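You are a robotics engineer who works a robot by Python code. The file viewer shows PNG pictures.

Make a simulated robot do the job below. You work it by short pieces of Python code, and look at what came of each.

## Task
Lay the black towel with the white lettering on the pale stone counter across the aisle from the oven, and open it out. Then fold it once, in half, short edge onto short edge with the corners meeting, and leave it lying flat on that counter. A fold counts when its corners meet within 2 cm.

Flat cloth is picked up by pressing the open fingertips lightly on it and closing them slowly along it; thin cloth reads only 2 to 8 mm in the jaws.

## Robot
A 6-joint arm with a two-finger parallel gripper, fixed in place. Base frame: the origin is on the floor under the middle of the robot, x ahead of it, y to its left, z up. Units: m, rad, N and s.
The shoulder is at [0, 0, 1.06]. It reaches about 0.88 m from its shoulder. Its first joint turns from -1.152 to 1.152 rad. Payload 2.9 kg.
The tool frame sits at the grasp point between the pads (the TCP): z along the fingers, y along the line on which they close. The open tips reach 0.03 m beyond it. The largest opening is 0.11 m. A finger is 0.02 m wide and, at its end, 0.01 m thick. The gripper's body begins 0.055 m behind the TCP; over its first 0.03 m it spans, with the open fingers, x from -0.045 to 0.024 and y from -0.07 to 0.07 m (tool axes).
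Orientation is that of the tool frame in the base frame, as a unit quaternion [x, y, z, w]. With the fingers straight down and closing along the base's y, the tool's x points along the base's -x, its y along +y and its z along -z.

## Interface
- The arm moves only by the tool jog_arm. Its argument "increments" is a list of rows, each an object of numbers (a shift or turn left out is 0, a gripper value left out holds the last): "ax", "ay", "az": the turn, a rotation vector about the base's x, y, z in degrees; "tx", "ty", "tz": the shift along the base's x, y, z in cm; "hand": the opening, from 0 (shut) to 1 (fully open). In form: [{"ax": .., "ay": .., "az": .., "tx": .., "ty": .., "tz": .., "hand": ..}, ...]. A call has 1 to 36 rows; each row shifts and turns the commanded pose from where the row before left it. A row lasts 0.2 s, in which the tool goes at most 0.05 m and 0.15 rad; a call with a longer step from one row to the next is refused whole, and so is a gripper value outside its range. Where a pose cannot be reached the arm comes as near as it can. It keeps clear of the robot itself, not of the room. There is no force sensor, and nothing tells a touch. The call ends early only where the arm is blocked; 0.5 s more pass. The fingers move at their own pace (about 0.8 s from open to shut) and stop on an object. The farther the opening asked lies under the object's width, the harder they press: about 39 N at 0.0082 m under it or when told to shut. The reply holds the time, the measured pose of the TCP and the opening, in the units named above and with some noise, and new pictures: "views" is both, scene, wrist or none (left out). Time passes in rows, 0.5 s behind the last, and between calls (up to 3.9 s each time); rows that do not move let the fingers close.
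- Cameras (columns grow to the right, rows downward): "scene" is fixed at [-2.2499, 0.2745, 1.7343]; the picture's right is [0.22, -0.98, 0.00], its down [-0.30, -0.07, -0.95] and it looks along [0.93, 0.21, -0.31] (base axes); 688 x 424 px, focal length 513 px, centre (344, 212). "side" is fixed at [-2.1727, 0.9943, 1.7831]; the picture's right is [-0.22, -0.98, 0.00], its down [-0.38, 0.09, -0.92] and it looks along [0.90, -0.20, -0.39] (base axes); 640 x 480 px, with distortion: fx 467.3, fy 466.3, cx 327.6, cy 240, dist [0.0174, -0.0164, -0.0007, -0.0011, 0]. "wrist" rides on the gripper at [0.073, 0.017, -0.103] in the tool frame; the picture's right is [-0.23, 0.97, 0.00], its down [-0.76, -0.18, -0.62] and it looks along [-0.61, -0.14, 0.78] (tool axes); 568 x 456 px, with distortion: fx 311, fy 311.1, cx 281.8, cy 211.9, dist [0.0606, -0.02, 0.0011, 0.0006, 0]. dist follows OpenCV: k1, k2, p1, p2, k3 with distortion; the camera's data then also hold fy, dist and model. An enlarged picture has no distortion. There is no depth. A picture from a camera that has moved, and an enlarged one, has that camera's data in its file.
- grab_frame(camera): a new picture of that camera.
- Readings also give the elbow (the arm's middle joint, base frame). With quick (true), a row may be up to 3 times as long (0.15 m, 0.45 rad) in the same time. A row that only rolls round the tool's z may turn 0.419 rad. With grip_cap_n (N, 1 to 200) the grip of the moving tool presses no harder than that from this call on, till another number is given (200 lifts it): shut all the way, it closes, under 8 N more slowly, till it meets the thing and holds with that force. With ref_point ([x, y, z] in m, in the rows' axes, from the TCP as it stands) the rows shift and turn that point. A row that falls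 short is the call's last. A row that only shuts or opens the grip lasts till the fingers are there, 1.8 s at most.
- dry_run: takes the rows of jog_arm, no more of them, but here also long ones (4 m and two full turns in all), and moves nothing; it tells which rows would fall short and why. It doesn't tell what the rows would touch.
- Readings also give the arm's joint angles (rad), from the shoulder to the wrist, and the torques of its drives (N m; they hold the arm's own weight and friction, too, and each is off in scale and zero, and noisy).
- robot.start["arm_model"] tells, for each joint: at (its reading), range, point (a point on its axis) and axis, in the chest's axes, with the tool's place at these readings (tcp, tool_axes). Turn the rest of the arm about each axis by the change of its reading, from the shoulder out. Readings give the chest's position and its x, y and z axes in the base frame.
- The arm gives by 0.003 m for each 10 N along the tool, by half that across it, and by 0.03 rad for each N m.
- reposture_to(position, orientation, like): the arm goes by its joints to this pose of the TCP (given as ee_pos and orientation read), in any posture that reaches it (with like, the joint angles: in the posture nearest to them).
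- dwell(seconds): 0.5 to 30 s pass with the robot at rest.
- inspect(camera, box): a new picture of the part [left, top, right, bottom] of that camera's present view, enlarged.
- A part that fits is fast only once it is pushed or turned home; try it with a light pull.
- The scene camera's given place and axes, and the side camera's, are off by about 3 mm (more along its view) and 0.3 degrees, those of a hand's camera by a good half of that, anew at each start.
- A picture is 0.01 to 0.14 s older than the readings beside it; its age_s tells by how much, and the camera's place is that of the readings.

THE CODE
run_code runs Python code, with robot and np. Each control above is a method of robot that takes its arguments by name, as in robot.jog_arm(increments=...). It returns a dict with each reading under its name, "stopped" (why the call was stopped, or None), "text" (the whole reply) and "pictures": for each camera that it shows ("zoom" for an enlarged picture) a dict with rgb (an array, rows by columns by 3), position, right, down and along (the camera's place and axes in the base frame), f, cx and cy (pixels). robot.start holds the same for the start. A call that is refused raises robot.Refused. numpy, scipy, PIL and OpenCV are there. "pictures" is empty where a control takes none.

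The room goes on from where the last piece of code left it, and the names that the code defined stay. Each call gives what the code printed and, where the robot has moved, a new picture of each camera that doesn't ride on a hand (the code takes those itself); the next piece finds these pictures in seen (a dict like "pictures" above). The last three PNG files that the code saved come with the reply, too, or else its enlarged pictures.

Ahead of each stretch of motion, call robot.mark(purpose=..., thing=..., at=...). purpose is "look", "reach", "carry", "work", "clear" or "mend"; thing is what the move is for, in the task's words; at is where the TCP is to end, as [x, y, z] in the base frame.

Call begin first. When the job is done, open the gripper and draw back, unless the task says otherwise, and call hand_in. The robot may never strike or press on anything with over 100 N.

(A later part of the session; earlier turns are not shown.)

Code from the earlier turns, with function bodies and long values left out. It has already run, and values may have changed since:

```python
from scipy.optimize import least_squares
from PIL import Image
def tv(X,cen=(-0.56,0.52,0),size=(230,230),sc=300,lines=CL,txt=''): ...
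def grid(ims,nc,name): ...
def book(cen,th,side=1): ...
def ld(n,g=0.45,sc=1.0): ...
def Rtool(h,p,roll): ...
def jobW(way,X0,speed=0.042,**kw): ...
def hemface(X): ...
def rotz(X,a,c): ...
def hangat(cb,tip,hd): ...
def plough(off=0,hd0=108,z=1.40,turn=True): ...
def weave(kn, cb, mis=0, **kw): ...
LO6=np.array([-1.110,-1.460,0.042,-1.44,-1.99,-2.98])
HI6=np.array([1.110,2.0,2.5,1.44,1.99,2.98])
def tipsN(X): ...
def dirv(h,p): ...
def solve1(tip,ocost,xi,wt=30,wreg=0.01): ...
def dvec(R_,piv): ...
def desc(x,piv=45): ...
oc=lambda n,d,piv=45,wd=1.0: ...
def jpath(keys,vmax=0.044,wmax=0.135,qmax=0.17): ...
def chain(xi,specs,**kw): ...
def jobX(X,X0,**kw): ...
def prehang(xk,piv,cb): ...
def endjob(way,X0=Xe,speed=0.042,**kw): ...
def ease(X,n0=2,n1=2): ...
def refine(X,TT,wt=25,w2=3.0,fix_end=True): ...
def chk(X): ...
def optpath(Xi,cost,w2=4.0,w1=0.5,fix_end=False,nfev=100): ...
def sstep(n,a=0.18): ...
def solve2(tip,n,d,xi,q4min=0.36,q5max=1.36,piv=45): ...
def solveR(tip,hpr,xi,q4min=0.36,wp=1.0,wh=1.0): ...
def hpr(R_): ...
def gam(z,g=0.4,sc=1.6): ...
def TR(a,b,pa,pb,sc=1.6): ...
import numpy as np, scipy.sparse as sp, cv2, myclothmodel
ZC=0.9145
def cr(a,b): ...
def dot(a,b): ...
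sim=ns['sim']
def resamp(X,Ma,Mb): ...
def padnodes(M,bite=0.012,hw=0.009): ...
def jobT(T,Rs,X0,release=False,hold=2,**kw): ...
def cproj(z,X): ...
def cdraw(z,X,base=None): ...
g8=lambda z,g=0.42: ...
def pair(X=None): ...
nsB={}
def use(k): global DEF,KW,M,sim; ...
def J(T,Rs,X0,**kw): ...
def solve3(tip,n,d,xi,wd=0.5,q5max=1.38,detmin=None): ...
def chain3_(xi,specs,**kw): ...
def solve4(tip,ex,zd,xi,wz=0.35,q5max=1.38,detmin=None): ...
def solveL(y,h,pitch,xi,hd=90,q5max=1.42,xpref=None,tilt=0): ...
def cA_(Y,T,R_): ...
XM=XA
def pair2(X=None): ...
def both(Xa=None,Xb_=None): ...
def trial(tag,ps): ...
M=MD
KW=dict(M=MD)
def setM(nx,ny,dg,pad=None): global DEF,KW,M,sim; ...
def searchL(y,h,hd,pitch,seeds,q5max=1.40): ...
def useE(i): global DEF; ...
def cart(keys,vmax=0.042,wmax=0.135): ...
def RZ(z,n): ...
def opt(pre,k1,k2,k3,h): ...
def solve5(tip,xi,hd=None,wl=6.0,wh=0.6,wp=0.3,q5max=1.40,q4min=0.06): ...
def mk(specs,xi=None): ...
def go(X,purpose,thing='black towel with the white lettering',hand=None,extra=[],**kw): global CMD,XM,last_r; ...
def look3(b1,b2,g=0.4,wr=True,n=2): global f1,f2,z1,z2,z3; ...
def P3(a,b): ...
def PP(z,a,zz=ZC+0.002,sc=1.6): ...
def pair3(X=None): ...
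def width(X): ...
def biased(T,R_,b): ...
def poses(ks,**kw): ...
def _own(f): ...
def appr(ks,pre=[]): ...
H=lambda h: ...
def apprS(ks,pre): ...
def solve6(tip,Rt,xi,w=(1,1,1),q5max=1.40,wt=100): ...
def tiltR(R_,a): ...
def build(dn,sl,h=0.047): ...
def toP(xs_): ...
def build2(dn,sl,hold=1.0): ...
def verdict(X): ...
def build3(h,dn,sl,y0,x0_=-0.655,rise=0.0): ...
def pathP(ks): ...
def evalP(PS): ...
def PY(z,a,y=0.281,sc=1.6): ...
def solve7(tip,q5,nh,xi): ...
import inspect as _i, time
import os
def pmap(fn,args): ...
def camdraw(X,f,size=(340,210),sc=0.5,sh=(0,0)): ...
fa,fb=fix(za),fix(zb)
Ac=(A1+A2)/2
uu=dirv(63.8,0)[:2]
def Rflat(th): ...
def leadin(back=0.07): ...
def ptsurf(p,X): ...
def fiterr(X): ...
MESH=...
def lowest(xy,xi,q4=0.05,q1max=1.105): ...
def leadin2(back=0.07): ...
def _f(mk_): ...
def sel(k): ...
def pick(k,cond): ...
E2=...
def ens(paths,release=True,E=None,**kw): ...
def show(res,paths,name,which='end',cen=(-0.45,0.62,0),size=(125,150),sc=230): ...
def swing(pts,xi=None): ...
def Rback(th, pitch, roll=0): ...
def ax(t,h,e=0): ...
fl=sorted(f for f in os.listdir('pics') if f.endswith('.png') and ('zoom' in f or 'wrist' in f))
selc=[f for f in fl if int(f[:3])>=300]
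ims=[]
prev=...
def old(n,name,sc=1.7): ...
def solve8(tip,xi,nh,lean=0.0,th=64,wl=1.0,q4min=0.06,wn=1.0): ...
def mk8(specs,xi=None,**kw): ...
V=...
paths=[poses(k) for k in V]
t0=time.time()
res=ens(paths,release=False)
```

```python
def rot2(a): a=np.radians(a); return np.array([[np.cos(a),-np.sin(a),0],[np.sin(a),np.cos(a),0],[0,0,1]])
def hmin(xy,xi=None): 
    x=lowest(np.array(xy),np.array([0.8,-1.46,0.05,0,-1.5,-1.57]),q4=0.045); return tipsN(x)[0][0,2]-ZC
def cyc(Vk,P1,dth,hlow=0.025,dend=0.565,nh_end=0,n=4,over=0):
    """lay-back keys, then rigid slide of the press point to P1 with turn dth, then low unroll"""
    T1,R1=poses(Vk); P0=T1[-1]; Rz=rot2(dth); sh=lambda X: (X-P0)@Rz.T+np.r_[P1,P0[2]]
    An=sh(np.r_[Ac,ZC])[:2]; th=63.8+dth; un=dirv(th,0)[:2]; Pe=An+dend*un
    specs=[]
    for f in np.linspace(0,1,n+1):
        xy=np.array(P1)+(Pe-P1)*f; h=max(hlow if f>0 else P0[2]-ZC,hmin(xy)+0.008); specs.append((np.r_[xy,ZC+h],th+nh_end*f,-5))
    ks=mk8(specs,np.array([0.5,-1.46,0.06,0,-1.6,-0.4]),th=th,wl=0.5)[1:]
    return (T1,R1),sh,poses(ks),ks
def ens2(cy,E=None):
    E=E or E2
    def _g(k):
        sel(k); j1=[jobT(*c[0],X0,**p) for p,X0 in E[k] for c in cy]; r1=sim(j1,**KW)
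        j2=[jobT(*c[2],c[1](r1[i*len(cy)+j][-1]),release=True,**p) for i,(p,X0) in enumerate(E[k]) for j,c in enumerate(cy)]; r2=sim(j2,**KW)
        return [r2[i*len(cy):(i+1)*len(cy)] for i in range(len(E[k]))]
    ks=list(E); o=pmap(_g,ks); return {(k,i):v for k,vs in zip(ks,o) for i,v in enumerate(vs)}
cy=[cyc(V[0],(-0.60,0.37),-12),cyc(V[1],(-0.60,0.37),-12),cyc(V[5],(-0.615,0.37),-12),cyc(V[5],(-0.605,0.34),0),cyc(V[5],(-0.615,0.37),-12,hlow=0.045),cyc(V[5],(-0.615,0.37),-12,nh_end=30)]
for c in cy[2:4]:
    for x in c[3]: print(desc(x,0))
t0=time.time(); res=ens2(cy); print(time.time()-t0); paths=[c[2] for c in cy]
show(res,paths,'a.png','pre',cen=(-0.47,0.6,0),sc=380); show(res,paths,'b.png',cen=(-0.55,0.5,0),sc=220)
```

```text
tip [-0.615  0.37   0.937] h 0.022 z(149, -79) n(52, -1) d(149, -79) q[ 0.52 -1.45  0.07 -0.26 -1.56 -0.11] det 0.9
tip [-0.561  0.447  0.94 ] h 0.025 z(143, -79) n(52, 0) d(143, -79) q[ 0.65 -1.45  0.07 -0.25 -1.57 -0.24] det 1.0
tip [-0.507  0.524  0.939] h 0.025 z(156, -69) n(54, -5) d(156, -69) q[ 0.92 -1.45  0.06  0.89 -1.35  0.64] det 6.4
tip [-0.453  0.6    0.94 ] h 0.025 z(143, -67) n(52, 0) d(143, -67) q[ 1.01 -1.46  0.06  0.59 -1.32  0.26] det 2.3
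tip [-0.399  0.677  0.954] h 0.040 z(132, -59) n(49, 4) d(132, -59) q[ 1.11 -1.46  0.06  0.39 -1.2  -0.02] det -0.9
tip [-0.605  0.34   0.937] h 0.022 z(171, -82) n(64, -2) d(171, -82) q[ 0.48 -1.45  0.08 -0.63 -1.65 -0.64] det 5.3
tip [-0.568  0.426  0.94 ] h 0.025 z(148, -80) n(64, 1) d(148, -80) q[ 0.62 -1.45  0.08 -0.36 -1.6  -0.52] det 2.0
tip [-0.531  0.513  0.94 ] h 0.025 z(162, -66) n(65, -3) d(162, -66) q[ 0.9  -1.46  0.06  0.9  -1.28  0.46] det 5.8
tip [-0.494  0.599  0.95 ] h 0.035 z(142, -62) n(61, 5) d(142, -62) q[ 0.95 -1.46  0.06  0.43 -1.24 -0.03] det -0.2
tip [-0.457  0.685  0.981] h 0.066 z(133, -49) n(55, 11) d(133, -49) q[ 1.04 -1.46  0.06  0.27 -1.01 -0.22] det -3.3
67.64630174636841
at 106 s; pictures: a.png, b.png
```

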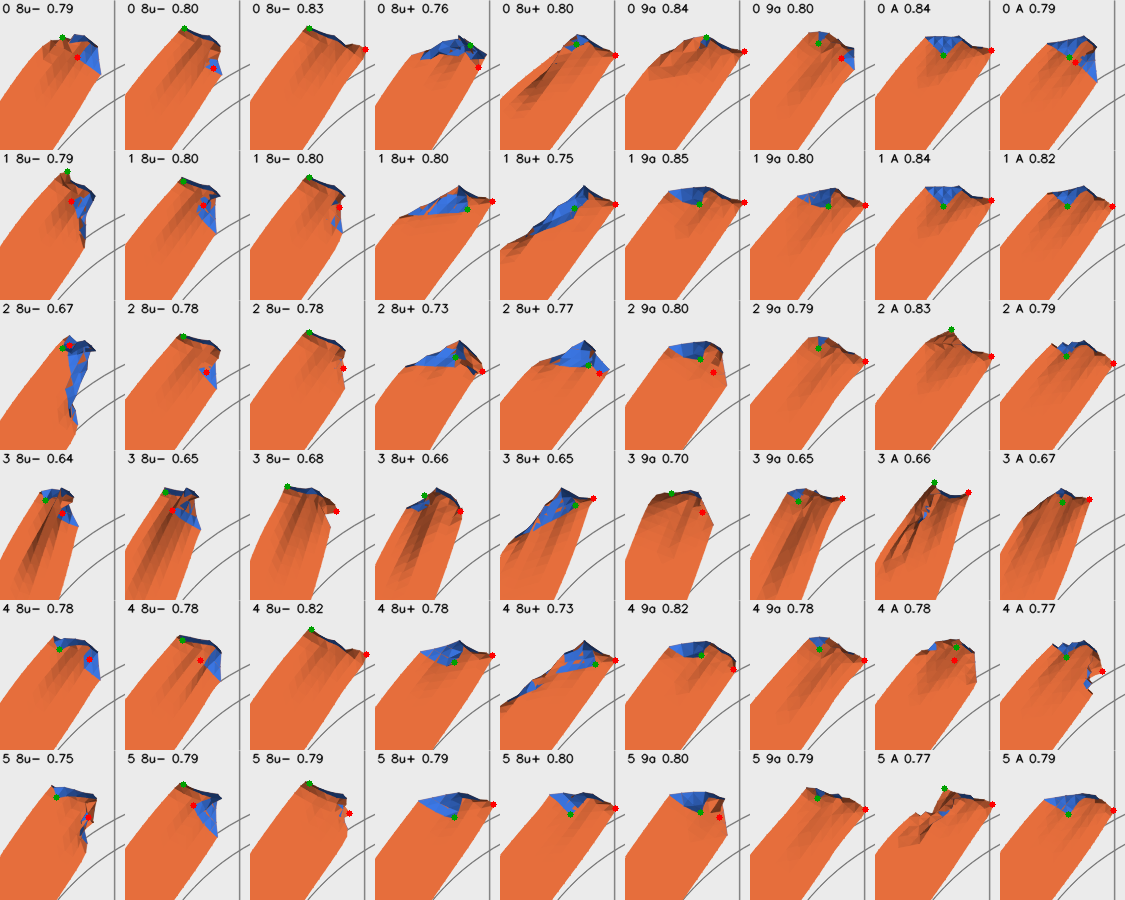

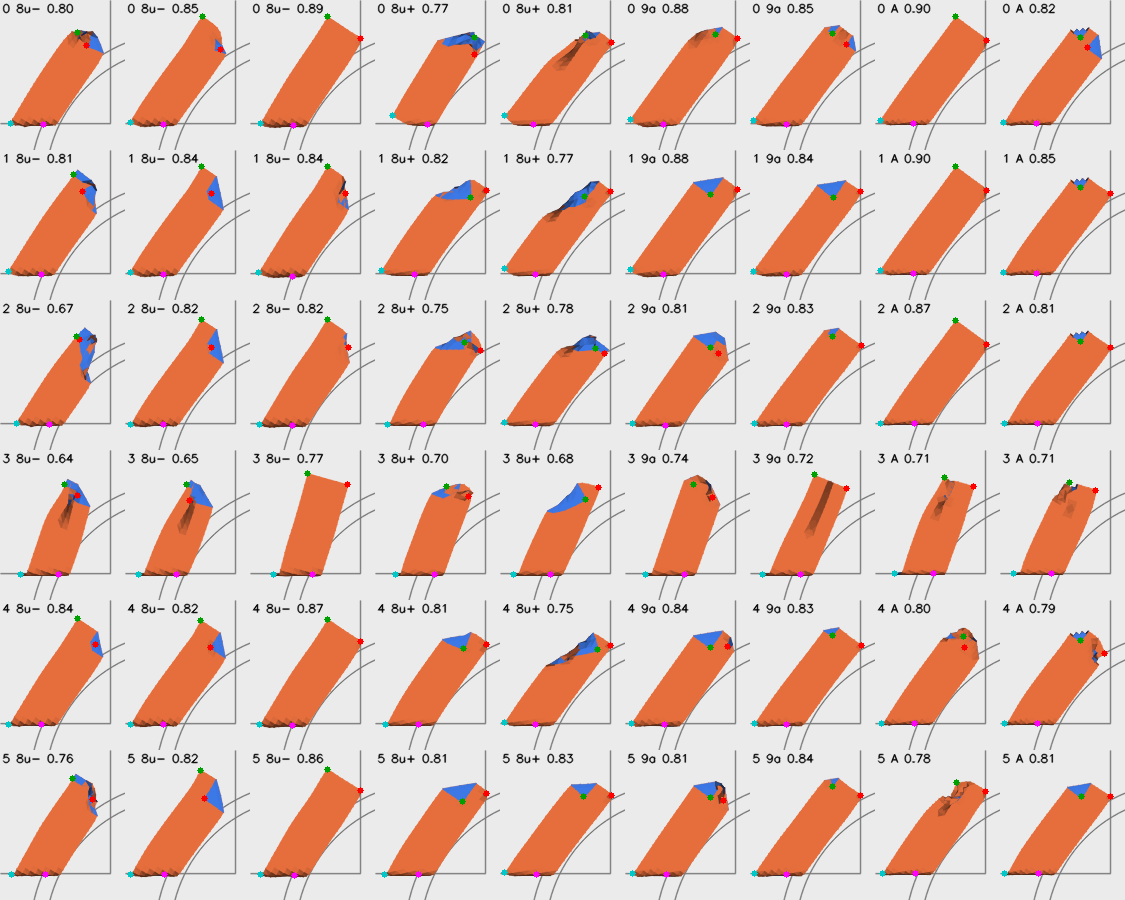

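```python
selc=[f for f in fl if 150<=int(f[:3])<324]; ims=[];prev=None
for f in selc:
    im=Image.open('pics/'+f).convert('RGB').resize((200,140)); a=np.array(im).astype(float)
    if prev is not None and np.abs(a-prev).mean()<4: continue
    prev=a; a=(255*(a/255)**0.45).astype(np.uint8); cv2.putText(a,f[:5],(2,12),0,0.45,(255,0,0),1,16); ims.append(a)
print(len(ims)); grid(ims[:48],6,'a.png')
import dis
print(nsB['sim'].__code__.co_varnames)
```

```text
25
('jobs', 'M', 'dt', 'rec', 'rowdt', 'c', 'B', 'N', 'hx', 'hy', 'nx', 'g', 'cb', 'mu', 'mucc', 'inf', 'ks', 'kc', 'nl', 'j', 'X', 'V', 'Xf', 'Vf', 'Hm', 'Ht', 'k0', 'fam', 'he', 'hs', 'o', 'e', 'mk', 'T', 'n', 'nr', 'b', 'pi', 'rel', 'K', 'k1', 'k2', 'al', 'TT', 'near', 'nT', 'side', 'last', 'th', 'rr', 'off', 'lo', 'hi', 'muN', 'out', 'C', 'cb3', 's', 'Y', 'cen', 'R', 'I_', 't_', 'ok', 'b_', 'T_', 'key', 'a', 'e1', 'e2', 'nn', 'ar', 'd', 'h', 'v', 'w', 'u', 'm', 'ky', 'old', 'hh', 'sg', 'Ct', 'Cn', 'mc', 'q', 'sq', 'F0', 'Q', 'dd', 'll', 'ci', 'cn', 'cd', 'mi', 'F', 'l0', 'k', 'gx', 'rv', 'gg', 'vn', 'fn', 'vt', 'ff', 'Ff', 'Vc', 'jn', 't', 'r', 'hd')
at 106 s; pictures: a.png
```

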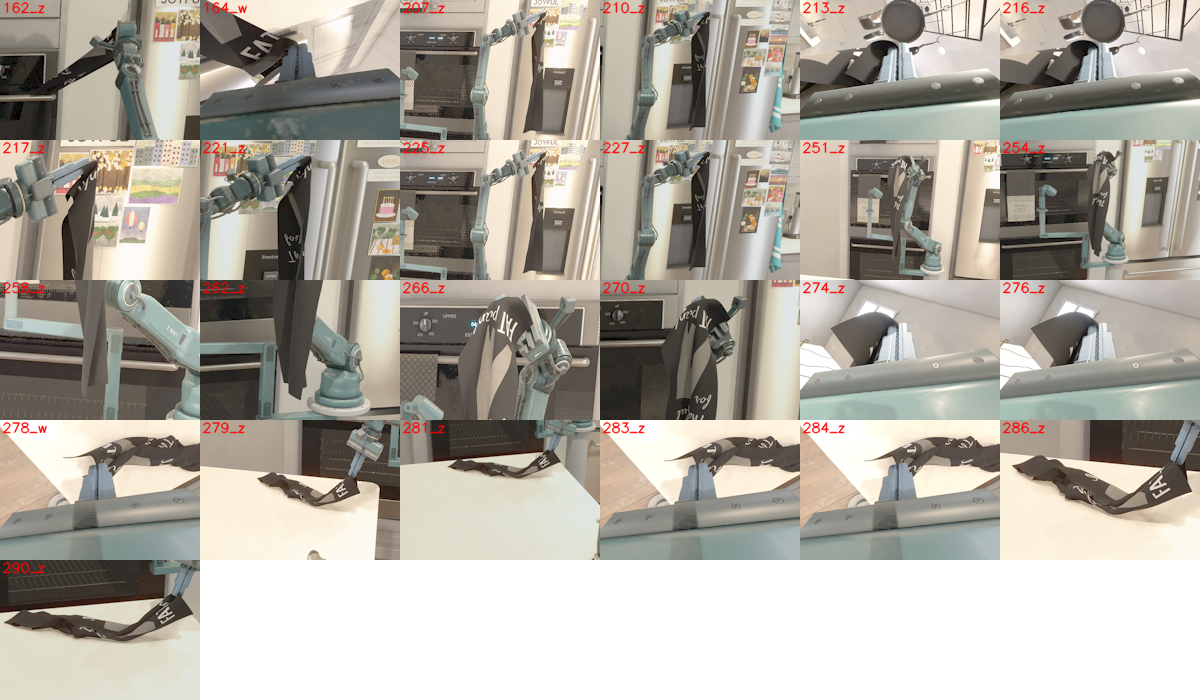

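```python
old('286','a.png'); old('290','b.png'); old('284','c.png')
```

```text
at 106 s; pictures: a.png, b.png, c.png
```

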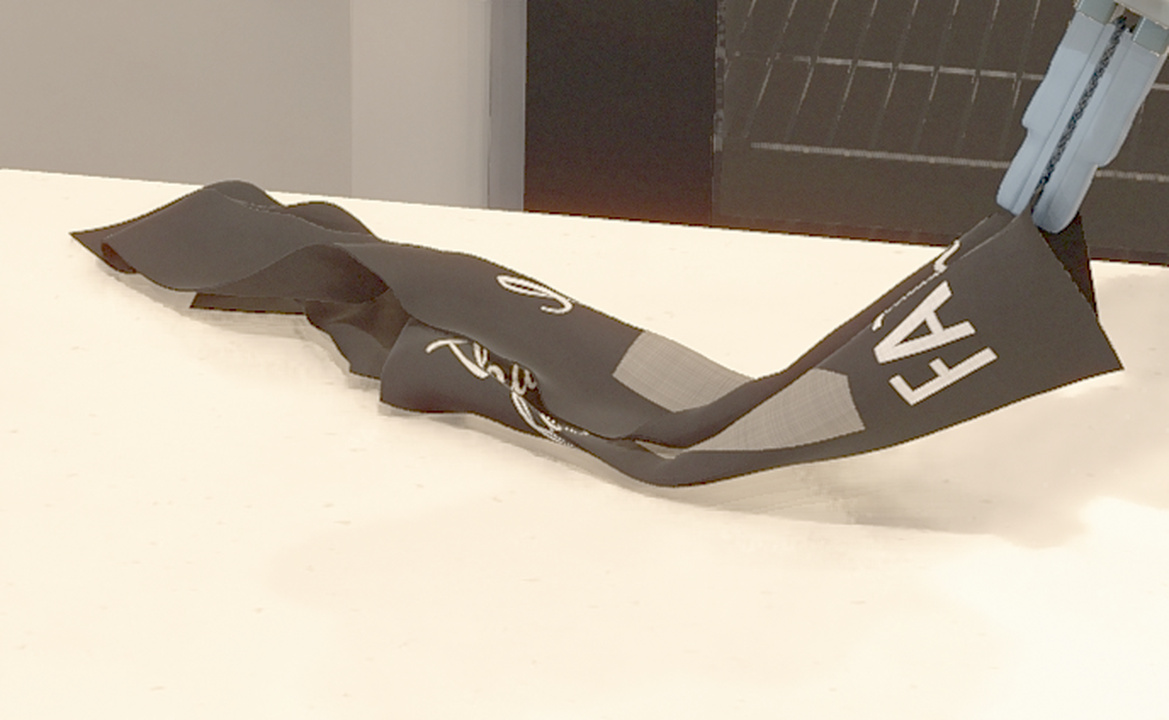

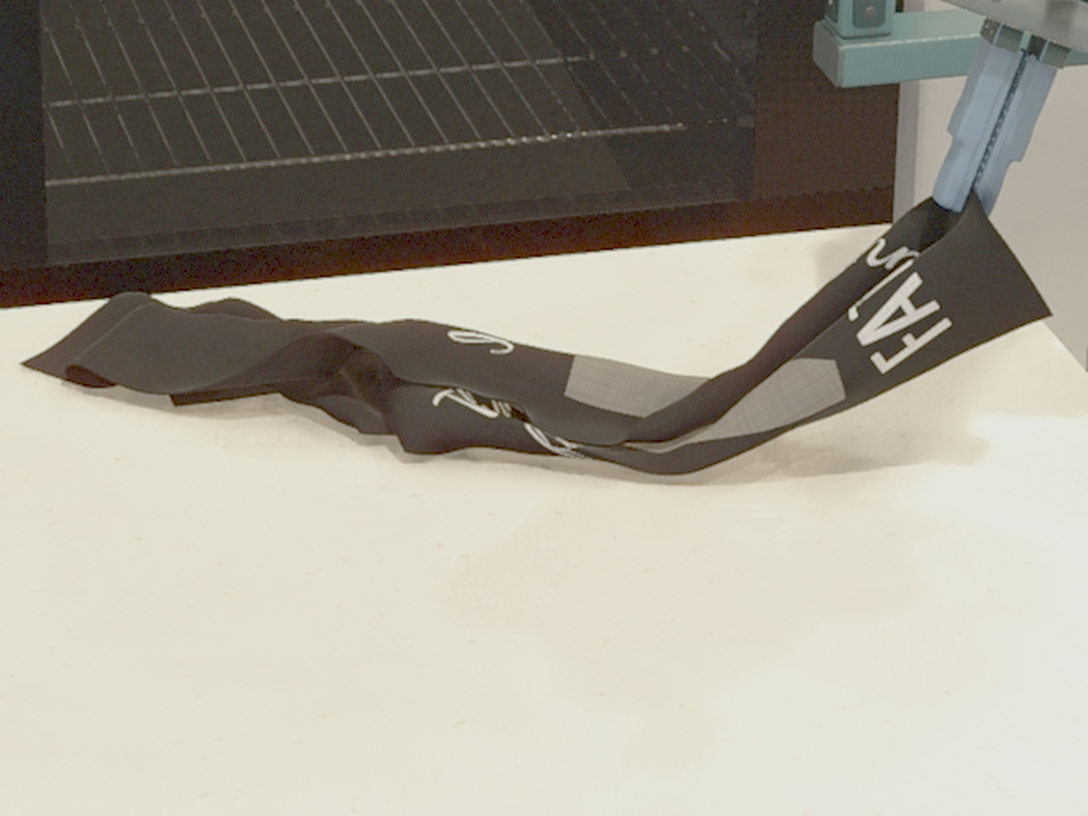

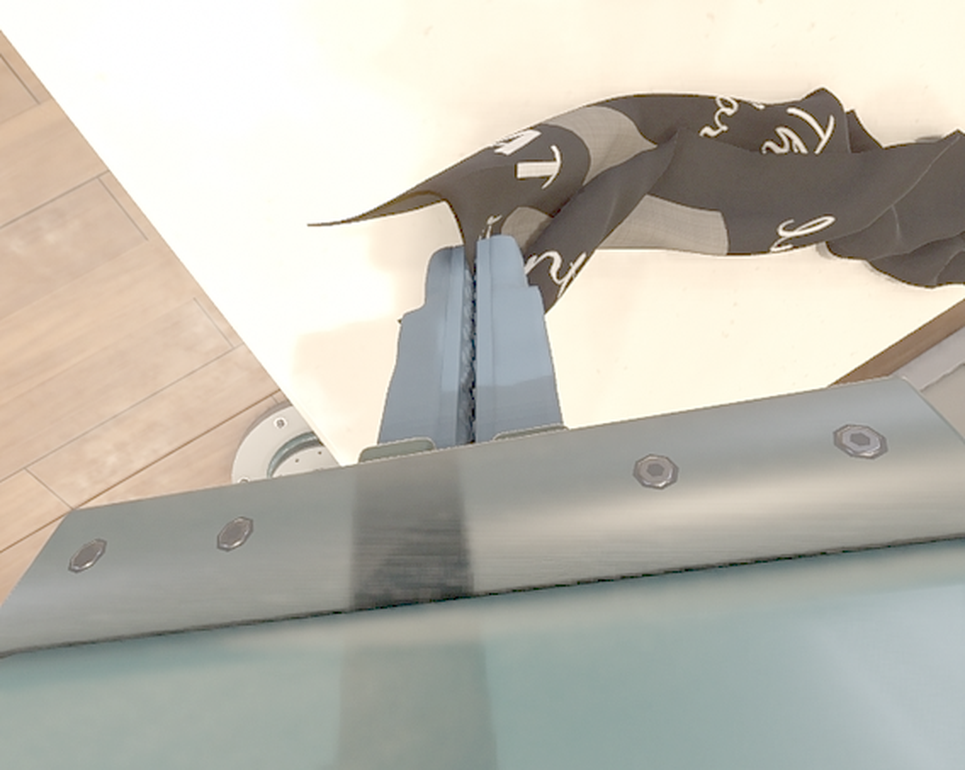

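```python
E3={'8u-':pick('8u-',lambda p:(p['cb'],p['kc'],p['mu']) in [(0.014,0.01,0.35),(0.017,0.01,0.7)]),
    '8u+':pick('8u+',lambda p:(p['cb'],p['kc'],p['mu']) in [(0.014,0.01,0.7),(0.017,0.01,0.35)]),
    '9a':pick('9a',lambda p:(p['cb'],p['kc'],p['mu']) in [(0.014,0.1,0.35)]),
    '7u-':pick('7u-',lambda p:(p['cb'],p['kc'],p['mu']) in [(0.014,0.01,0.7),(0.017,0.1,0.35)])}
def earerr(X):
    I=M.I; k=int(round(0.13/M.hy)); d=lambda a,b: np.linalg.norm(X[a]-X[b]); g=lambda a,b: np.linalg.norm(M.uv[a]-M.uv[b])
    prs=[(I[0,0],I[0,-1]),(I[0,0],I[k,-1]),(I[0,-1],I[k,0]),(I[0,0],I[k,0]),(I[0,-1],I[k,-1]),(I[k//2,0],I[k//2,-1]),(I[k,0],I[k,-1])]
    return np.mean([g(a,b)-d(a,b) for a,b in prs])
def lay(v,sB=0.24,eB=0.055):
    h1,l1,h2,e2,l2,t3,h3,e3,l3,n2,n3=v
    return mk8([(ax(0.41,h1,e2*0.3),(119+n2)/2,l1),(ax(0.31,h2,e2),n2,l2),(ax(t3,h3,e3),n3,l3),(ax(sB,0.022,eB),52,7)],wl=1.5)
lo_=np.array([0.07,5,0.06,-0.02,-10,0.10,0.04,0.0,-15,40,30]); hi_=np.array([0.18,35,0.20,0.06,45,0.24,0.16,0.09,45,100,80])
rng=np.random.default_rng(1); RS=[]
def evalv(vs):
    paths=[poses(lay(v)) for v in vs]; res=ens(paths,release=False,E=E3); out=[]
    for j,v in enumerate(vs):
        e=[]
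        for key,r in res.items(): sel(key[0]); e.append(earerr(r[j][-1]))
        out.append((np.mean(e),np.array(e),v,len(paths[j][0]),{key:r[j][-1] for key,r in res.items()}))
    return out
t0=time.time(); RS+=evalv([lo_+(hi_-lo_)*rng.random(11) for _ in range(36)]); print(time.time()-t0)
RS.sort(key=lambda r:r[0])
for r in RS[:10]+RS[-3:]: print(round(r[0],4),(r[1]*1000).round(0),r[2].round(2),r[3])
```

```text
231.64489150047302
0.0552 [45. 61. 75. 47. 78. 33. 48.] [ 0.08 27.01  0.09  0.01  2.75  0.22  0.09  0.09 22.52 81.62 56.08] 28
0.0592 [62. 46. 80. 65. 52. 55. 55.] [ 0.16 26.79  0.11  0.02 10.22  0.12  0.06  0.03  3.85 58.78 58.83] 27
0.063 [83. 70. 53. 59. 65. 47. 63.] [  0.09  33.56   0.08   0.02  -2.08   0.2    0.07   0.01 -12.24  50.49  39.59] 28
0.0632 [69. 43. 72. 41. 50. 81. 87.] [ 0.13 17.83  0.08  0.06 28.02  0.22  0.08  0.09 33.75 98.77 39.87] 30
0.0647 [81. 48. 63. 47. 74. 53. 87.] [ 0.15 24.62  0.12  0.05 24.77  0.21  0.08  0.05 -3.22 99.77 42.16] 23
0.0662 [84. 72. 82. 58. 42. 91. 34.] [ 0.08 30.66  0.18  0.05 15.96  0.14  0.04  0.06 28.19 90.13 44.09] 20
0.0682 [97. 87. 70. 52. 26. 76. 70.] [  0.08  11.34   0.08   0.06  -9.85   0.15   0.05   0.06 -12.21  44.1   34.  ] 31
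0.0693 [70. 83. 64. 69. 68. 79. 51.] [ 0.16  6.86  0.07  0.06 31.44  0.15  0.06  0.03  5.35 92.47 50.94] 22
0.0697 [ 61.  52.  59.  66. 101.  50.  99.] [ 0.08 20.18  0.17  0.   32.28  0.17  0.06  0.09  9.1  57.71 72.35] 28
0.0712 [58. 64. 80. 66. 81. 97. 51.] [ 0.11 14.5   0.16 -0.01 11.79  0.1   0.07  0.04 -8.64 77.99 49.02] 25
0.0938 [ 99.  88.  80.  60. 105. 114. 111.] [ 0.08 11.68  0.14  0.01 33.54  0.18  0.14  0.07 21.11 57.26 69.14] 30
0.1022 [101.  96.  99.  96. 106. 110. 109.] [ 0.09 24.18  0.17  0.06 -1.72  0.17  0.15  0.04 20.37 41.47 63.67] 32
0.1056 [107. 128.  95. 107.  77. 121. 105.] [  0.13  18.53   0.19   0.06  33.81   0.19   0.14   0.08 -13.64  47.09  48.01] 39
at 106 s; pictures: none, as the robot has not moved
```

```python
ims=[]
for r in RS[:6]:
    for key,X in r[4].items(): sel(key[0]); ims.append(tv(X,cen=(-0.5,0.57,0),size=(160,160),sc=420,txt=f'{key[0]} {earerr(X)*1000:.0f}'))
grid(ims,7,'a.png')
def view3(X,T=None,cen=None,sc=520,size=(190,170),txt=''):
    cen=np.array(cen if cen is not None else X[M.I[0,M.nx//2]]*[1,1,0]+[0,0,ZC+0.05]); u=np.r_[uu,0]; l=np.array([-uu[1],uu[0],0]); z=np.array([0,0,1.])
    a=M.draw(X,-u,z*0.94-l*0.34,cen,sc,size); b=M.draw(X,-l,z*0.87+u*0.5,cen,sc,size); cv2.putText(a,txt,(2,12),0,0.4,(0,0,0),1,16); return np.vstack([a,b])
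sel('8u-'); p,X0=E3['8u-'][1]; T,Rs=poses(lay(RS[1][2])); r=sim([jobT(T,Rs,X0,**p)],**KW)[0]
grid([view3(X,txt=str(2*i)) for i,X in enumerate(r[::2])],6,'b.png')
```

```text
at 106 s; pictures: a.png, b.png
```

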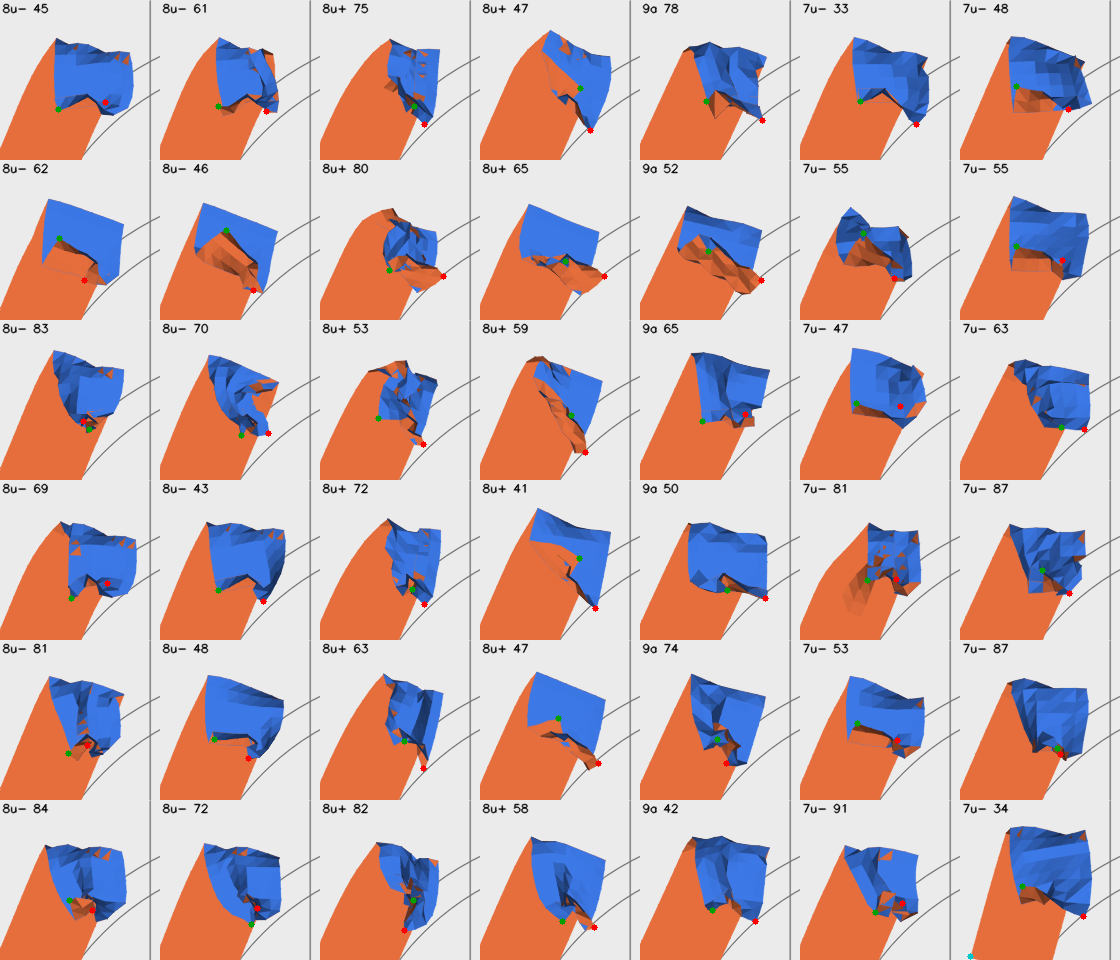

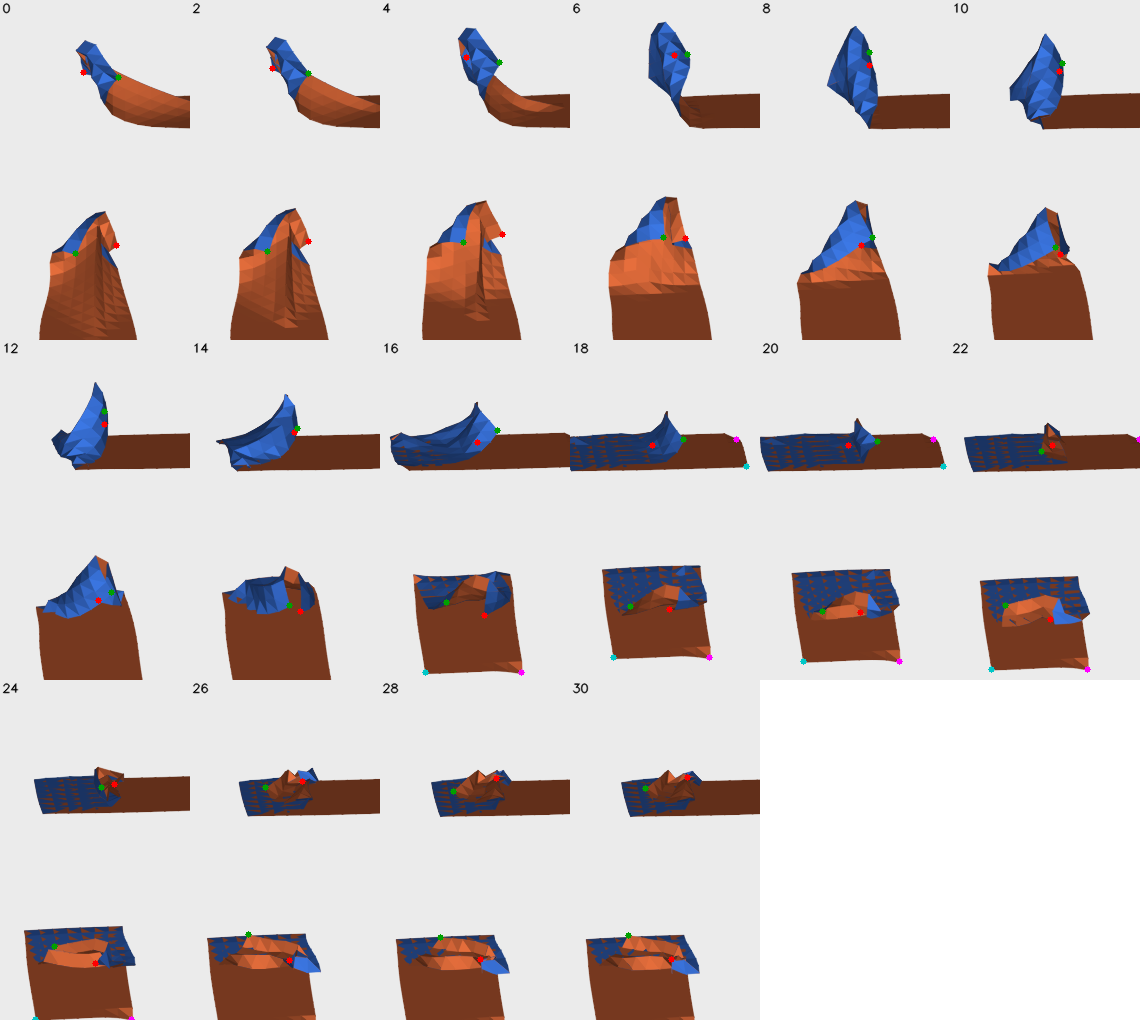

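```python
def _f(mk_):
    if mk_=='A':
        use('A'); ps=[dict(cb=cb,shear=sh,mu=mu,mucc=mu) for cb,sh in ((0.012,0.02),(0.0145,0.02),(0.012,0.1)) for mu in (0.42,0.52,0.62)]
    else:
        setM(*MESH[mk_]); ps=[dict(cb=cb,kc=kc,mu=mu,mucc=mu) for cb in (0.012,0.015) for kc in (0.01,0.04) for mu in (0.42,0.52,0.62)]
    T,Rs,X0=leadin2()
    r=sim([jobT(T,Rs,X0,inf=1,**p) for p in ps],**KW); return [(mk_,p,x[-1],fiterr(x[-1])) for p,x in zip(ps,r)]
t0=time.time(); FIT2=[x for y in pmap(_f,list(MESH)+['A']) for x in y]; print(time.time()-t0)
FIT2.sort(key=lambda f: np.linalg.norm(f[3]))
for f in FIT2[:26]: print(f[0],f[1],(f[3]*1000).round(0))
ims=[]
for f in FIT2[:8]:
    sel(f[0]); ims+=[camdraw(f[2],fa,sc=0.45,size=(310,215)),camdraw(f[2],fb,sc=0.45,size=(290,215))]
ims=[np.hstack(ims[i:i+2]) for i in range(0,16,2)]; grid(ims,2,'a.png')
```

```text
42.9921817779541
8u- {'cb': 0.012, 'kc': 0.01, 'mu': 0.52, 'mucc': 0.52} [  9.  31.  15.  10.  11.  17.  21. -16.]
8u- {'cb': 0.012, 'kc': 0.01, 'mu': 0.42, 'mucc': 0.42} [  5.  31.  14.  18.   5.  21.  22. -12.]
8u- {'cb': 0.015, 'kc': 0.01, 'mu': 0.42, 'mucc': 0.42} [ 15.  30.  14.  19.   6.  20.  20. -13.]
8u- {'cb': 0.012, 'kc': 0.04, 'mu': 0.52, 'mucc': 0.52} [10. 25. 14. 26.  2. 21. 25. -6.]
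8u- {'cb': 0.015, 'kc': 0.01, 'mu': 0.52, 'mucc': 0.52} [ 16.  30.  16.  13.  11.  17.  22. -17.]
8u- {'cb': 0.012, 'kc': 0.04, 'mu': 0.42, 'mucc': 0.42} [11. 25. 11. 34.  2. 21. 22. -2.]
8u- {'cb': 0.015, 'kc': 0.04, 'mu': 0.52, 'mucc': 0.52} [15. 26. 15. 27.  2. 21. 26. -7.]
8u- {'cb': 0.015, 'kc': 0.04, 'mu': 0.62, 'mucc': 0.62} [ 16.  27.  18.  21.   3.  19.  28. -10.]
8u- {'cb': 0.015, 'kc': 0.04, 'mu': 0.42, 'mucc': 0.42} [12. 25. 10. 36.  2. 21. 21. -1.]
8u- {'cb': 0.015, 'kc': 0.01, 'mu': 0.62, 'mucc': 0.62} [ 21.  31.  16.   6.  17.  15.  22. -21.]
8u+ {'cb': 0.012, 'kc': 0.04, 'mu': 0.52, 'mucc': 0.52} [ 24.  44.  13.   2.  11.  17.  17. -12.]
8u+ {'cb': 0.012, 'kc': 0.04, 'mu': 0.42, 'mucc': 0.42} [22. 48. 12.  7. 10. 19. 16. -9.]
8u+ {'cb': 0.015, 'kc': 0.01, 'mu': 0.52, 'mucc': 0.52} [ 20.  43.  12.   1.  14.  18.  26. -17.]
8u+ {'cb': 0.015, 'kc': 0.04, 'mu': 0.52, 'mucc': 0.52} [ 26.  47.  14.   3.  12.  17.  17. -13.]
8u- {'cb': 0.012, 'kc': 0.01, 'mu': 0.62, 'mucc': 0.62} [ 10.  47.  15.   3.  15.  17.  22. -21.]
8u+ {'cb': 0.015, 'kc': 0.04, 'mu': 0.62, 'mucc': 0.62} [ 27.  45.  16.   2.  14.  15.  18. -16.]
A {'cb': 0.012, 'shear': 0.1, 'mu': 0.62, 'mucc': 0.62} [ 15.  47.  18.   6.   4.  12.  24. -22.]
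7u- {'cb': 0.012, 'kc': 0.01, 'mu': 0.42, 'mucc': 0.42} [ 23.  37.  18.  17.  13.  19.  26. -16.]
7u- {'cb': 0.015, 'kc': 0.01, 'mu': 0.42, 'mucc': 0.42} [ 25.  33.  20.  25.   6.  21.  26. -14.]
A {'cb': 0.012, 'shear': 0.1, 'mu': 0.42, 'mucc': 0.42} [ 20.  44.  14.  22.   1.  21.  20. -14.]
A {'cb': 0.012, 'shear': 0.02, 'mu': 0.42, 'mucc': 0.42} [ 24.  41.  18.  13.   2.  19.  25. -19.]
8u+ {'cb': 0.015, 'kc': 0.04, 'mu': 0.42, 'mucc': 0.42} [25. 49. 13. 10.  8. 20. 16. -9.]
A {'cb': 0.012, 'shear': 0.1, 'mu': 0.52, 'mucc': 0.52} [ 16.  48.  17.  11.   2.  17.  22. -18.]
8u+ {'cb': 0.012, 'kc': 0.01, 'mu': 0.62, 'mucc': 0.62} [  8.  33.  22.   2.  15.  19.  42. -20.]
8u+ {'cb': 0.015, 'kc': 0.01, 'mu': 0.42, 'mucc': 0.42} [  7.  49.  15.  10.  11.  19.  33. -13.]
A {'cb': 0.012, 'shear': 0.02, 'mu': 0.62, 'mucc': 0.62} [ 20.  43.  21.   3.  11.  10.  29. -26.]
at 106 s; pictures: a.png
```

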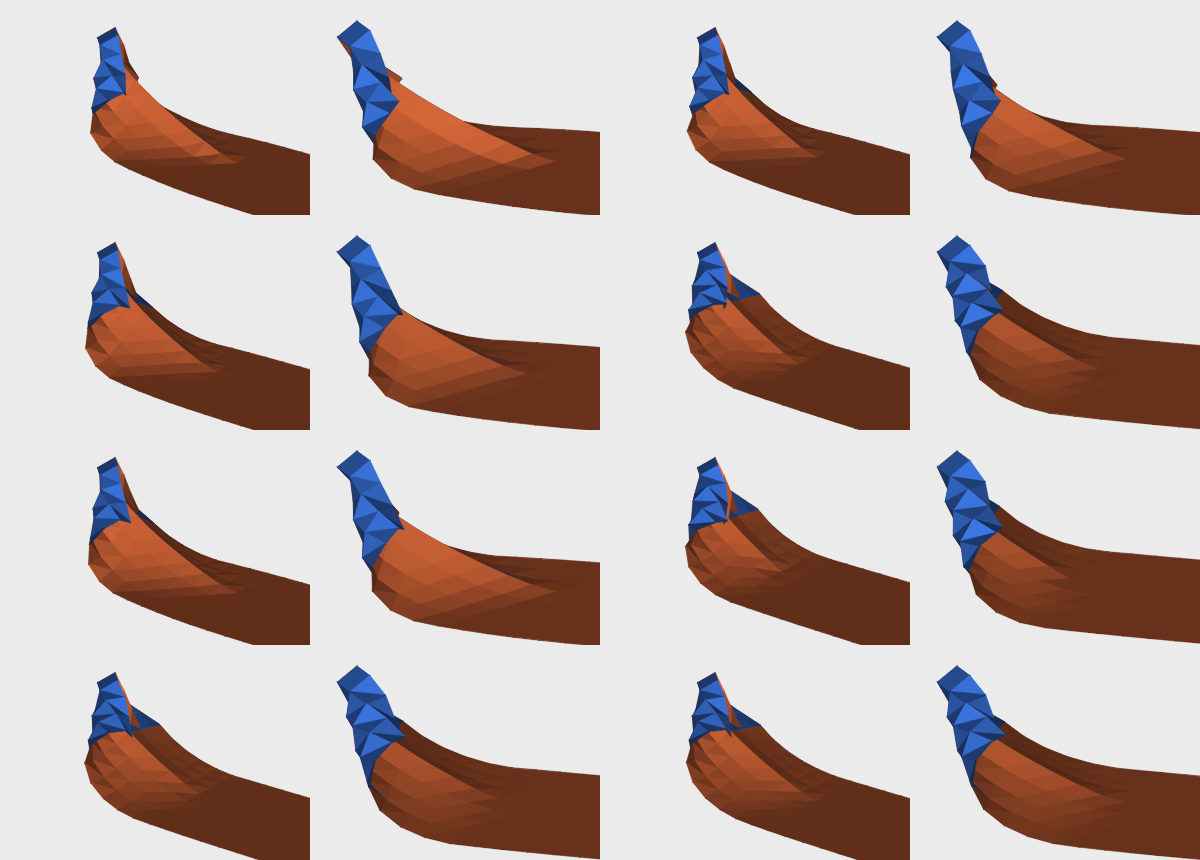

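```python
def pick2(k,keys): return [(f[1],f[2]) for f in FIT2 if f[0]==k and (f[1]['cb'],f[1].get('kc',f[1].get('shear')),f[1]['mu']) in keys]
E4={'8u-':pick2('8u-',[(0.012,0.01,0.52),(0.015,0.04,0.62),(0.015,0.01,0.42)]),'A':pick2('A',[(0.012,0.1,0.52),(0.012,0.02,0.62)]),
    '7u-':pick2('7u-',[(0.015,0.01,0.52)]),'8u+':pick2('8u+',[(0.012,0.04,0.52),(0.015,0.01,0.52)])}
def sw(pts,xi=None):
    ks=[XM[-1] if xi is None else xi]
    for p in pts:
        h=max(p[2],hmin(p[:2])+0.006); x=solve5((p[0],p[1],ZC+h),ks[-1],p[3] if len(p)>3 else 70,wl=6,wh=0.3,wp=0.1)
        if len(p)>4: x[5]+=np.radians(p[4])
        ks.append(x)
    return ks
V=[sw([(-0.378,0.775,0),(-0.335,0.772,0),(-0.29,0.76,0),(-0.24,0.74,0)]),
   sw([(-0.37,0.765,0.18),(-0.31,0.75,0.2),(-0.255,0.725,0.16),(-0.235,0.72,0.04)]),
   sw([(-0.41,0.72,0.25),(-0.33,0.69,0.28),(-0.25,0.67,0.22),(-0.23,0.71,0.05)]),
   sw([(-0.378,0.775,0,70,15),(-0.335,0.772,0,70,30),(-0.29,0.76,0,70,40),(-0.24,0.74,0,70,40)]),
   sw([(-0.378,0.775,0,70,-15),(-0.335,0.772,0,70,-30),(-0.29,0.76,0,70,-40),(-0.24,0.74,0,70,-40)]),
   sw([(-0.37,0.79,0),(-0.32,0.80,0),(-0.27,0.79,0),(-0.245,0.765,0)])]
for x in V[2]: print(desc(x,0))
paths=[poses(k) for k in V]; print([len(p[0]) for p in paths],[ (p[0][-1,2]-ZC).round(3) for p in paths])
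t0=time.time(); res=ens(paths,E=E4); print(time.time()-t0); show(res,paths,'a.png','pre',size=(140,150)); show(res,paths,'b.png',size=(140,150))
```

```text
tip [-0.406  0.774  1.042] h 0.128 z(110, -29) n(119, 61) d(110, -29) q[ 1.03 -1.46  0.06 -0.22 -0.67 -1.69] det -5.7
tip [-0.41   0.72   1.164] h 0.250 z(86, -5) n(86, 85) d(86, -5) q[ 0.78 -1.46  0.18 -0.9  -0.28 -1.8 ] det 2.6
tip [-0.33   0.69   1.194] h 0.280 z(76, -19) n(76, 71) d(76, -19) q[ 0.8  -1.32  0.19 -1.19 -0.53 -2.  ] det 6.1
tip [-0.25   0.67   1.134] h 0.220 z(72, -42) n(72, 48) d(72, -42) q[ 0.93 -1.24  0.1  -1.4  -0.91 -2.16] det 6.9
tip [-0.23   0.71   0.964] h 0.050 z(71, -54) n(71, 36) d(71, -54) q[ 1.05 -1.46  0.07 -1.1  -1.05 -1.85] det 6.0
[10, 16, 19, 14, 11, 10] [np.float64(0.05), np.float64(0.04), np.float64(0.05), np.float64(0.05), np.float64(0.05), np.float64(0.07)]
38.3846333026886
at 106 s; pictures: a.png, b.png
```

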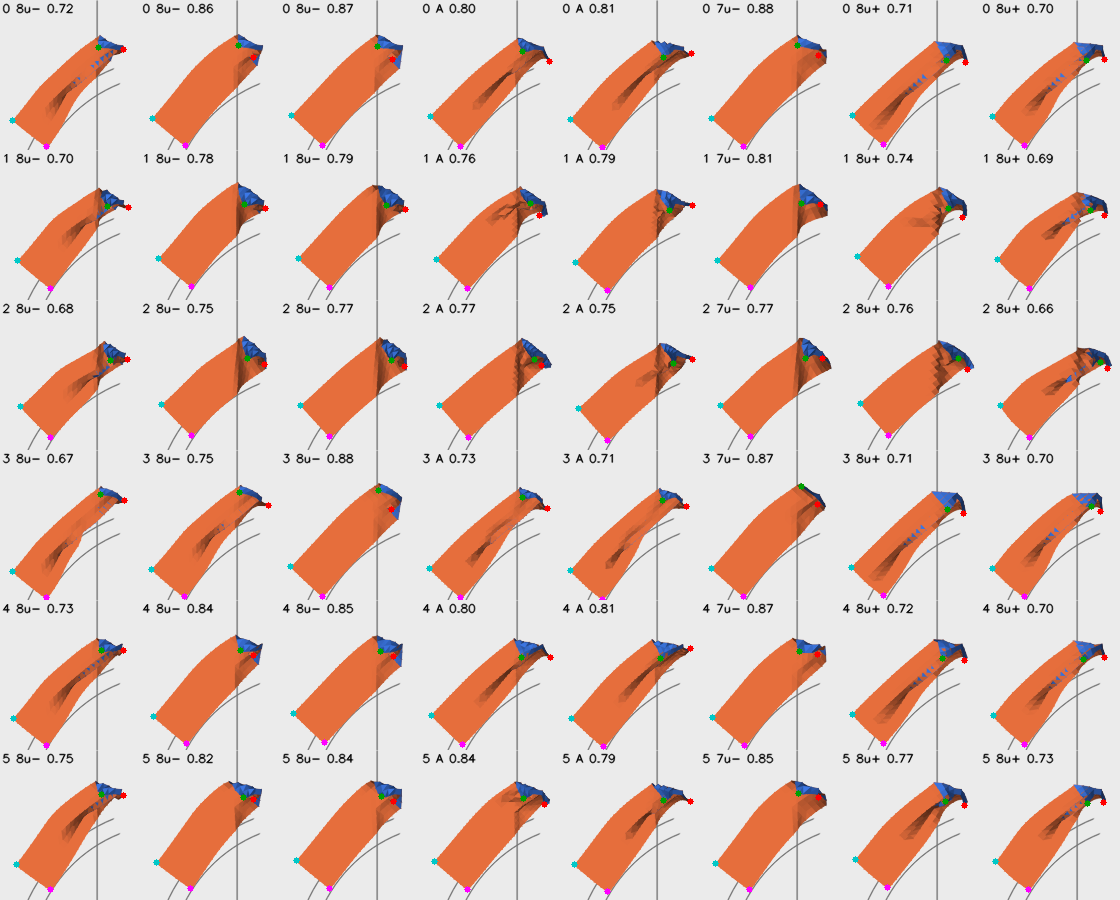

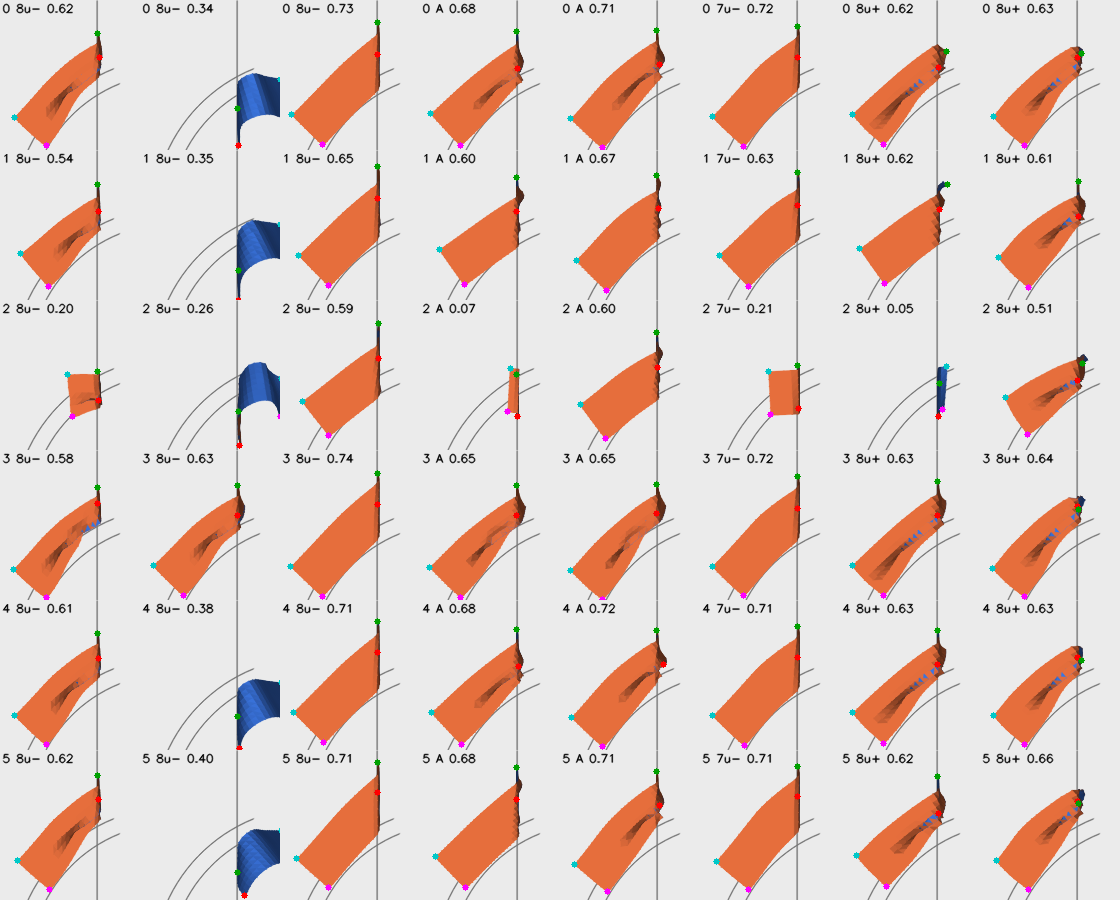

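```python
def near(specs):
    ks=[XM[-1]]
    for t,h,e,dq7,hd in specs:
        p=ax(t,h,e); p[2]=max(p[2],ZC+hmin(p[:2])+0.005); x=solve5(p,ks[-1],hd,wl=6,wh=0.6,wp=0.1); x[5]+=np.radians(dq7); ks.append(x)
    return ks
V=[[XM[-1],XM[-1]+1e-4],near([(0.475,0.0,0.0,0,105)]),near([(0.45,0.12,0.005,0,100),(0.485,0.0,0.005,0,105)]),near([(0.495,0,0.03,0,95)]),near([(0.495,0,0.03,0,75)]),near([(0.50,0,0.02,25,100)]),near([(0.515,0,0.03,0,100)])]
for k in V: print(desc(k[-1],0))
paths=[poses(k) for k in V]
t0=time.time(); res=ens(paths,E=E4); print(time.time()-t0); show(res,paths,'b.png',size=(140,150),cen=(-0.44,0.72,0),sc=340)
```

```text
tip [-0.406  0.774  1.043] h 0.128 z(110, -29) n(119, 61) d(110, -29) q[ 1.03 -1.46  0.06 -0.22 -0.67 -1.69] det -5.7
tip [-0.418  0.76   1.027] h 0.112 z(116, -33) n(116, 57) d(116, -33) q[ 1.05 -1.46  0.06 -0.07 -0.75 -1.58] det -5.7
tip [-0.409  0.767  1.029] h 0.115 z(116, -33) n(115, 57) d(116, -33) q[ 1.06 -1.46  0.06 -0.07 -0.74 -1.58] det -5.8
tip [-0.382  0.765  1.01 ] h 0.095 z(113, -38) n(113, 52) d(113, -38) q[ 1.08 -1.46  0.06 -0.1  -0.84 -1.59] det -5.1
tip [-0.382  0.765  1.01 ] h 0.095 z(112, -38) n(111, 52) d(112, -38) q[ 1.07 -1.46  0.06 -0.13 -0.84 -1.59] det -5.1
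tip [-0.389  0.774  1.025] h 0.110 z(114, -34) n(74, 49) d(114, -34) q[ 1.08 -1.46  0.06 -0.08 -0.76 -1.15] det -5.6
tip [-0.373  0.783  1.027] h 0.113 z(112, -33) n(112, 57) d(112, -33) q[ 1.1  -1.46  0.06 -0.1  -0.75 -1.59] det -5.7
29.07594609260559
at 106 s; pictures: b.png
```

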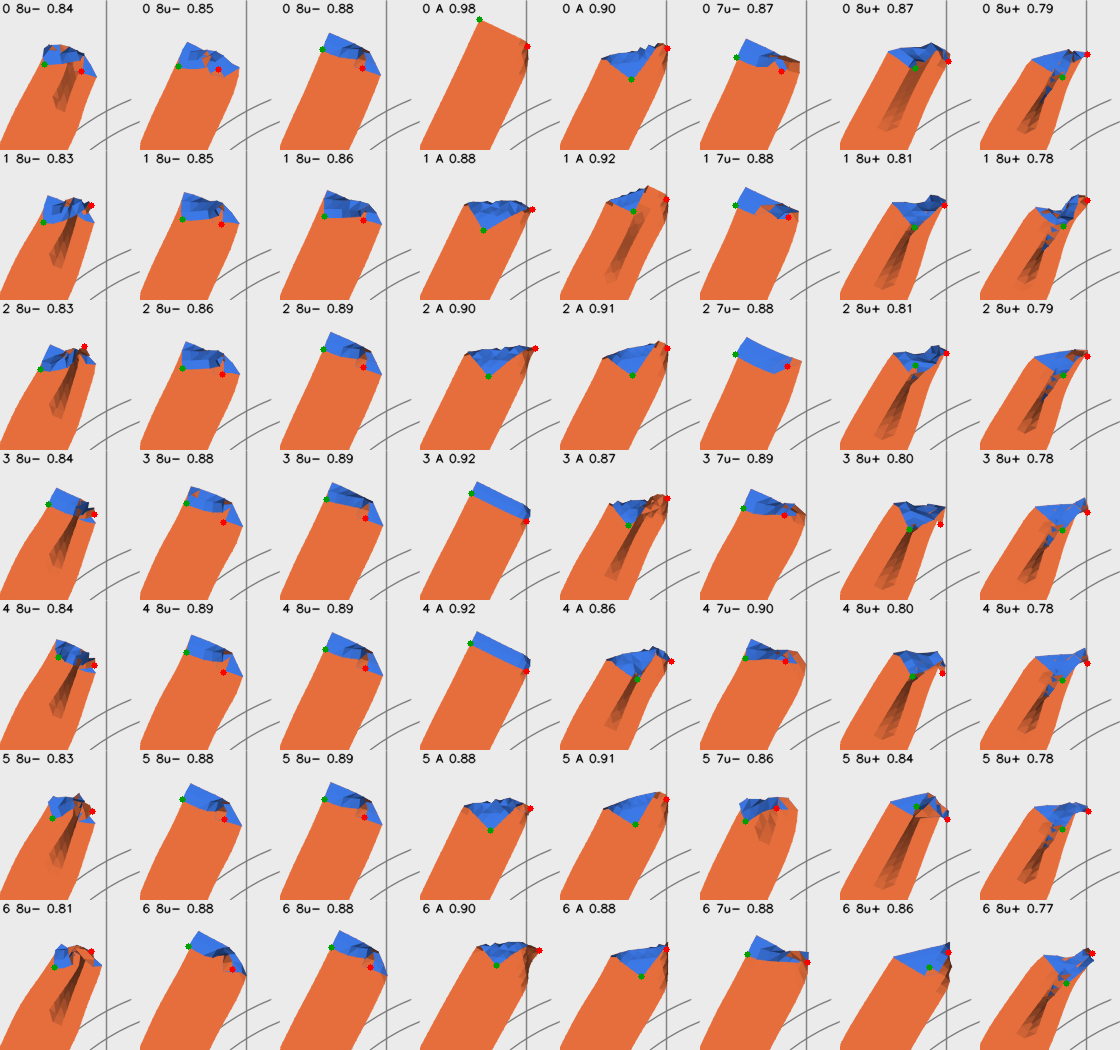

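```python
def toss(tb,hb,te,he,nrow,eb=0.0,ee=0.01):
    ks=near([((0.493+tb)/2,max(hb,0.12),eb/2,0,95),(tb,hb,eb,0,85)]); Xb=ease(jpath(ks)); xe=near([(te,he,ee,0,105)])[-1]
    Xq=np.array([Xb[-1]+(xe-Xb[-1])*f for f in np.linspace(0,1,nrow+1)[1:]]); X=np.r_[Xb,Xb[-1:],Xq]; return tipsN(X),len(Xb)+1
def ensrel(path,rels,E):
    def _g(k):
        sel(k); jobs=[dict(jobT(*path,X0,release=True,**p),rel=r_) for p,X0 in E[k] for r_ in rels]; r=sim(jobs,**KW)
        return [r[i*len(rels):(i+1)*len(rels)] for i in range(len(E[k]))]
    ks=list(E); o=pmap(_g,ks); return {(k,i):v for k,vs in zip(ks,o) for i,v in enumerate(vs)}
t0=time.time()
for nm,a in [('a.png',(0.25,0.10,0.505,0.15,2)),('b.png',(0.36,0.07,0.50,0.16,1))]:
    path,n0=toss(*a); print(np.linalg.norm(np.diff(path[0][n0-1:],axis=0),axis=1).round(3))
    rels=n0-1+a[4]+np.array([-0.5,0,0.4,0.8,1.2,1.6,2.2]); res=ensrel(path,rels,E4); show(res,[path]*len(rels),nm,size=(140,150),cen=(-0.44,0.72,0),sc=340)
print(time.time()-t0)
```

```text
[0.142 0.121]
[0.167]
68.85130333900452
at 106 s; pictures: a.png, b.png
```

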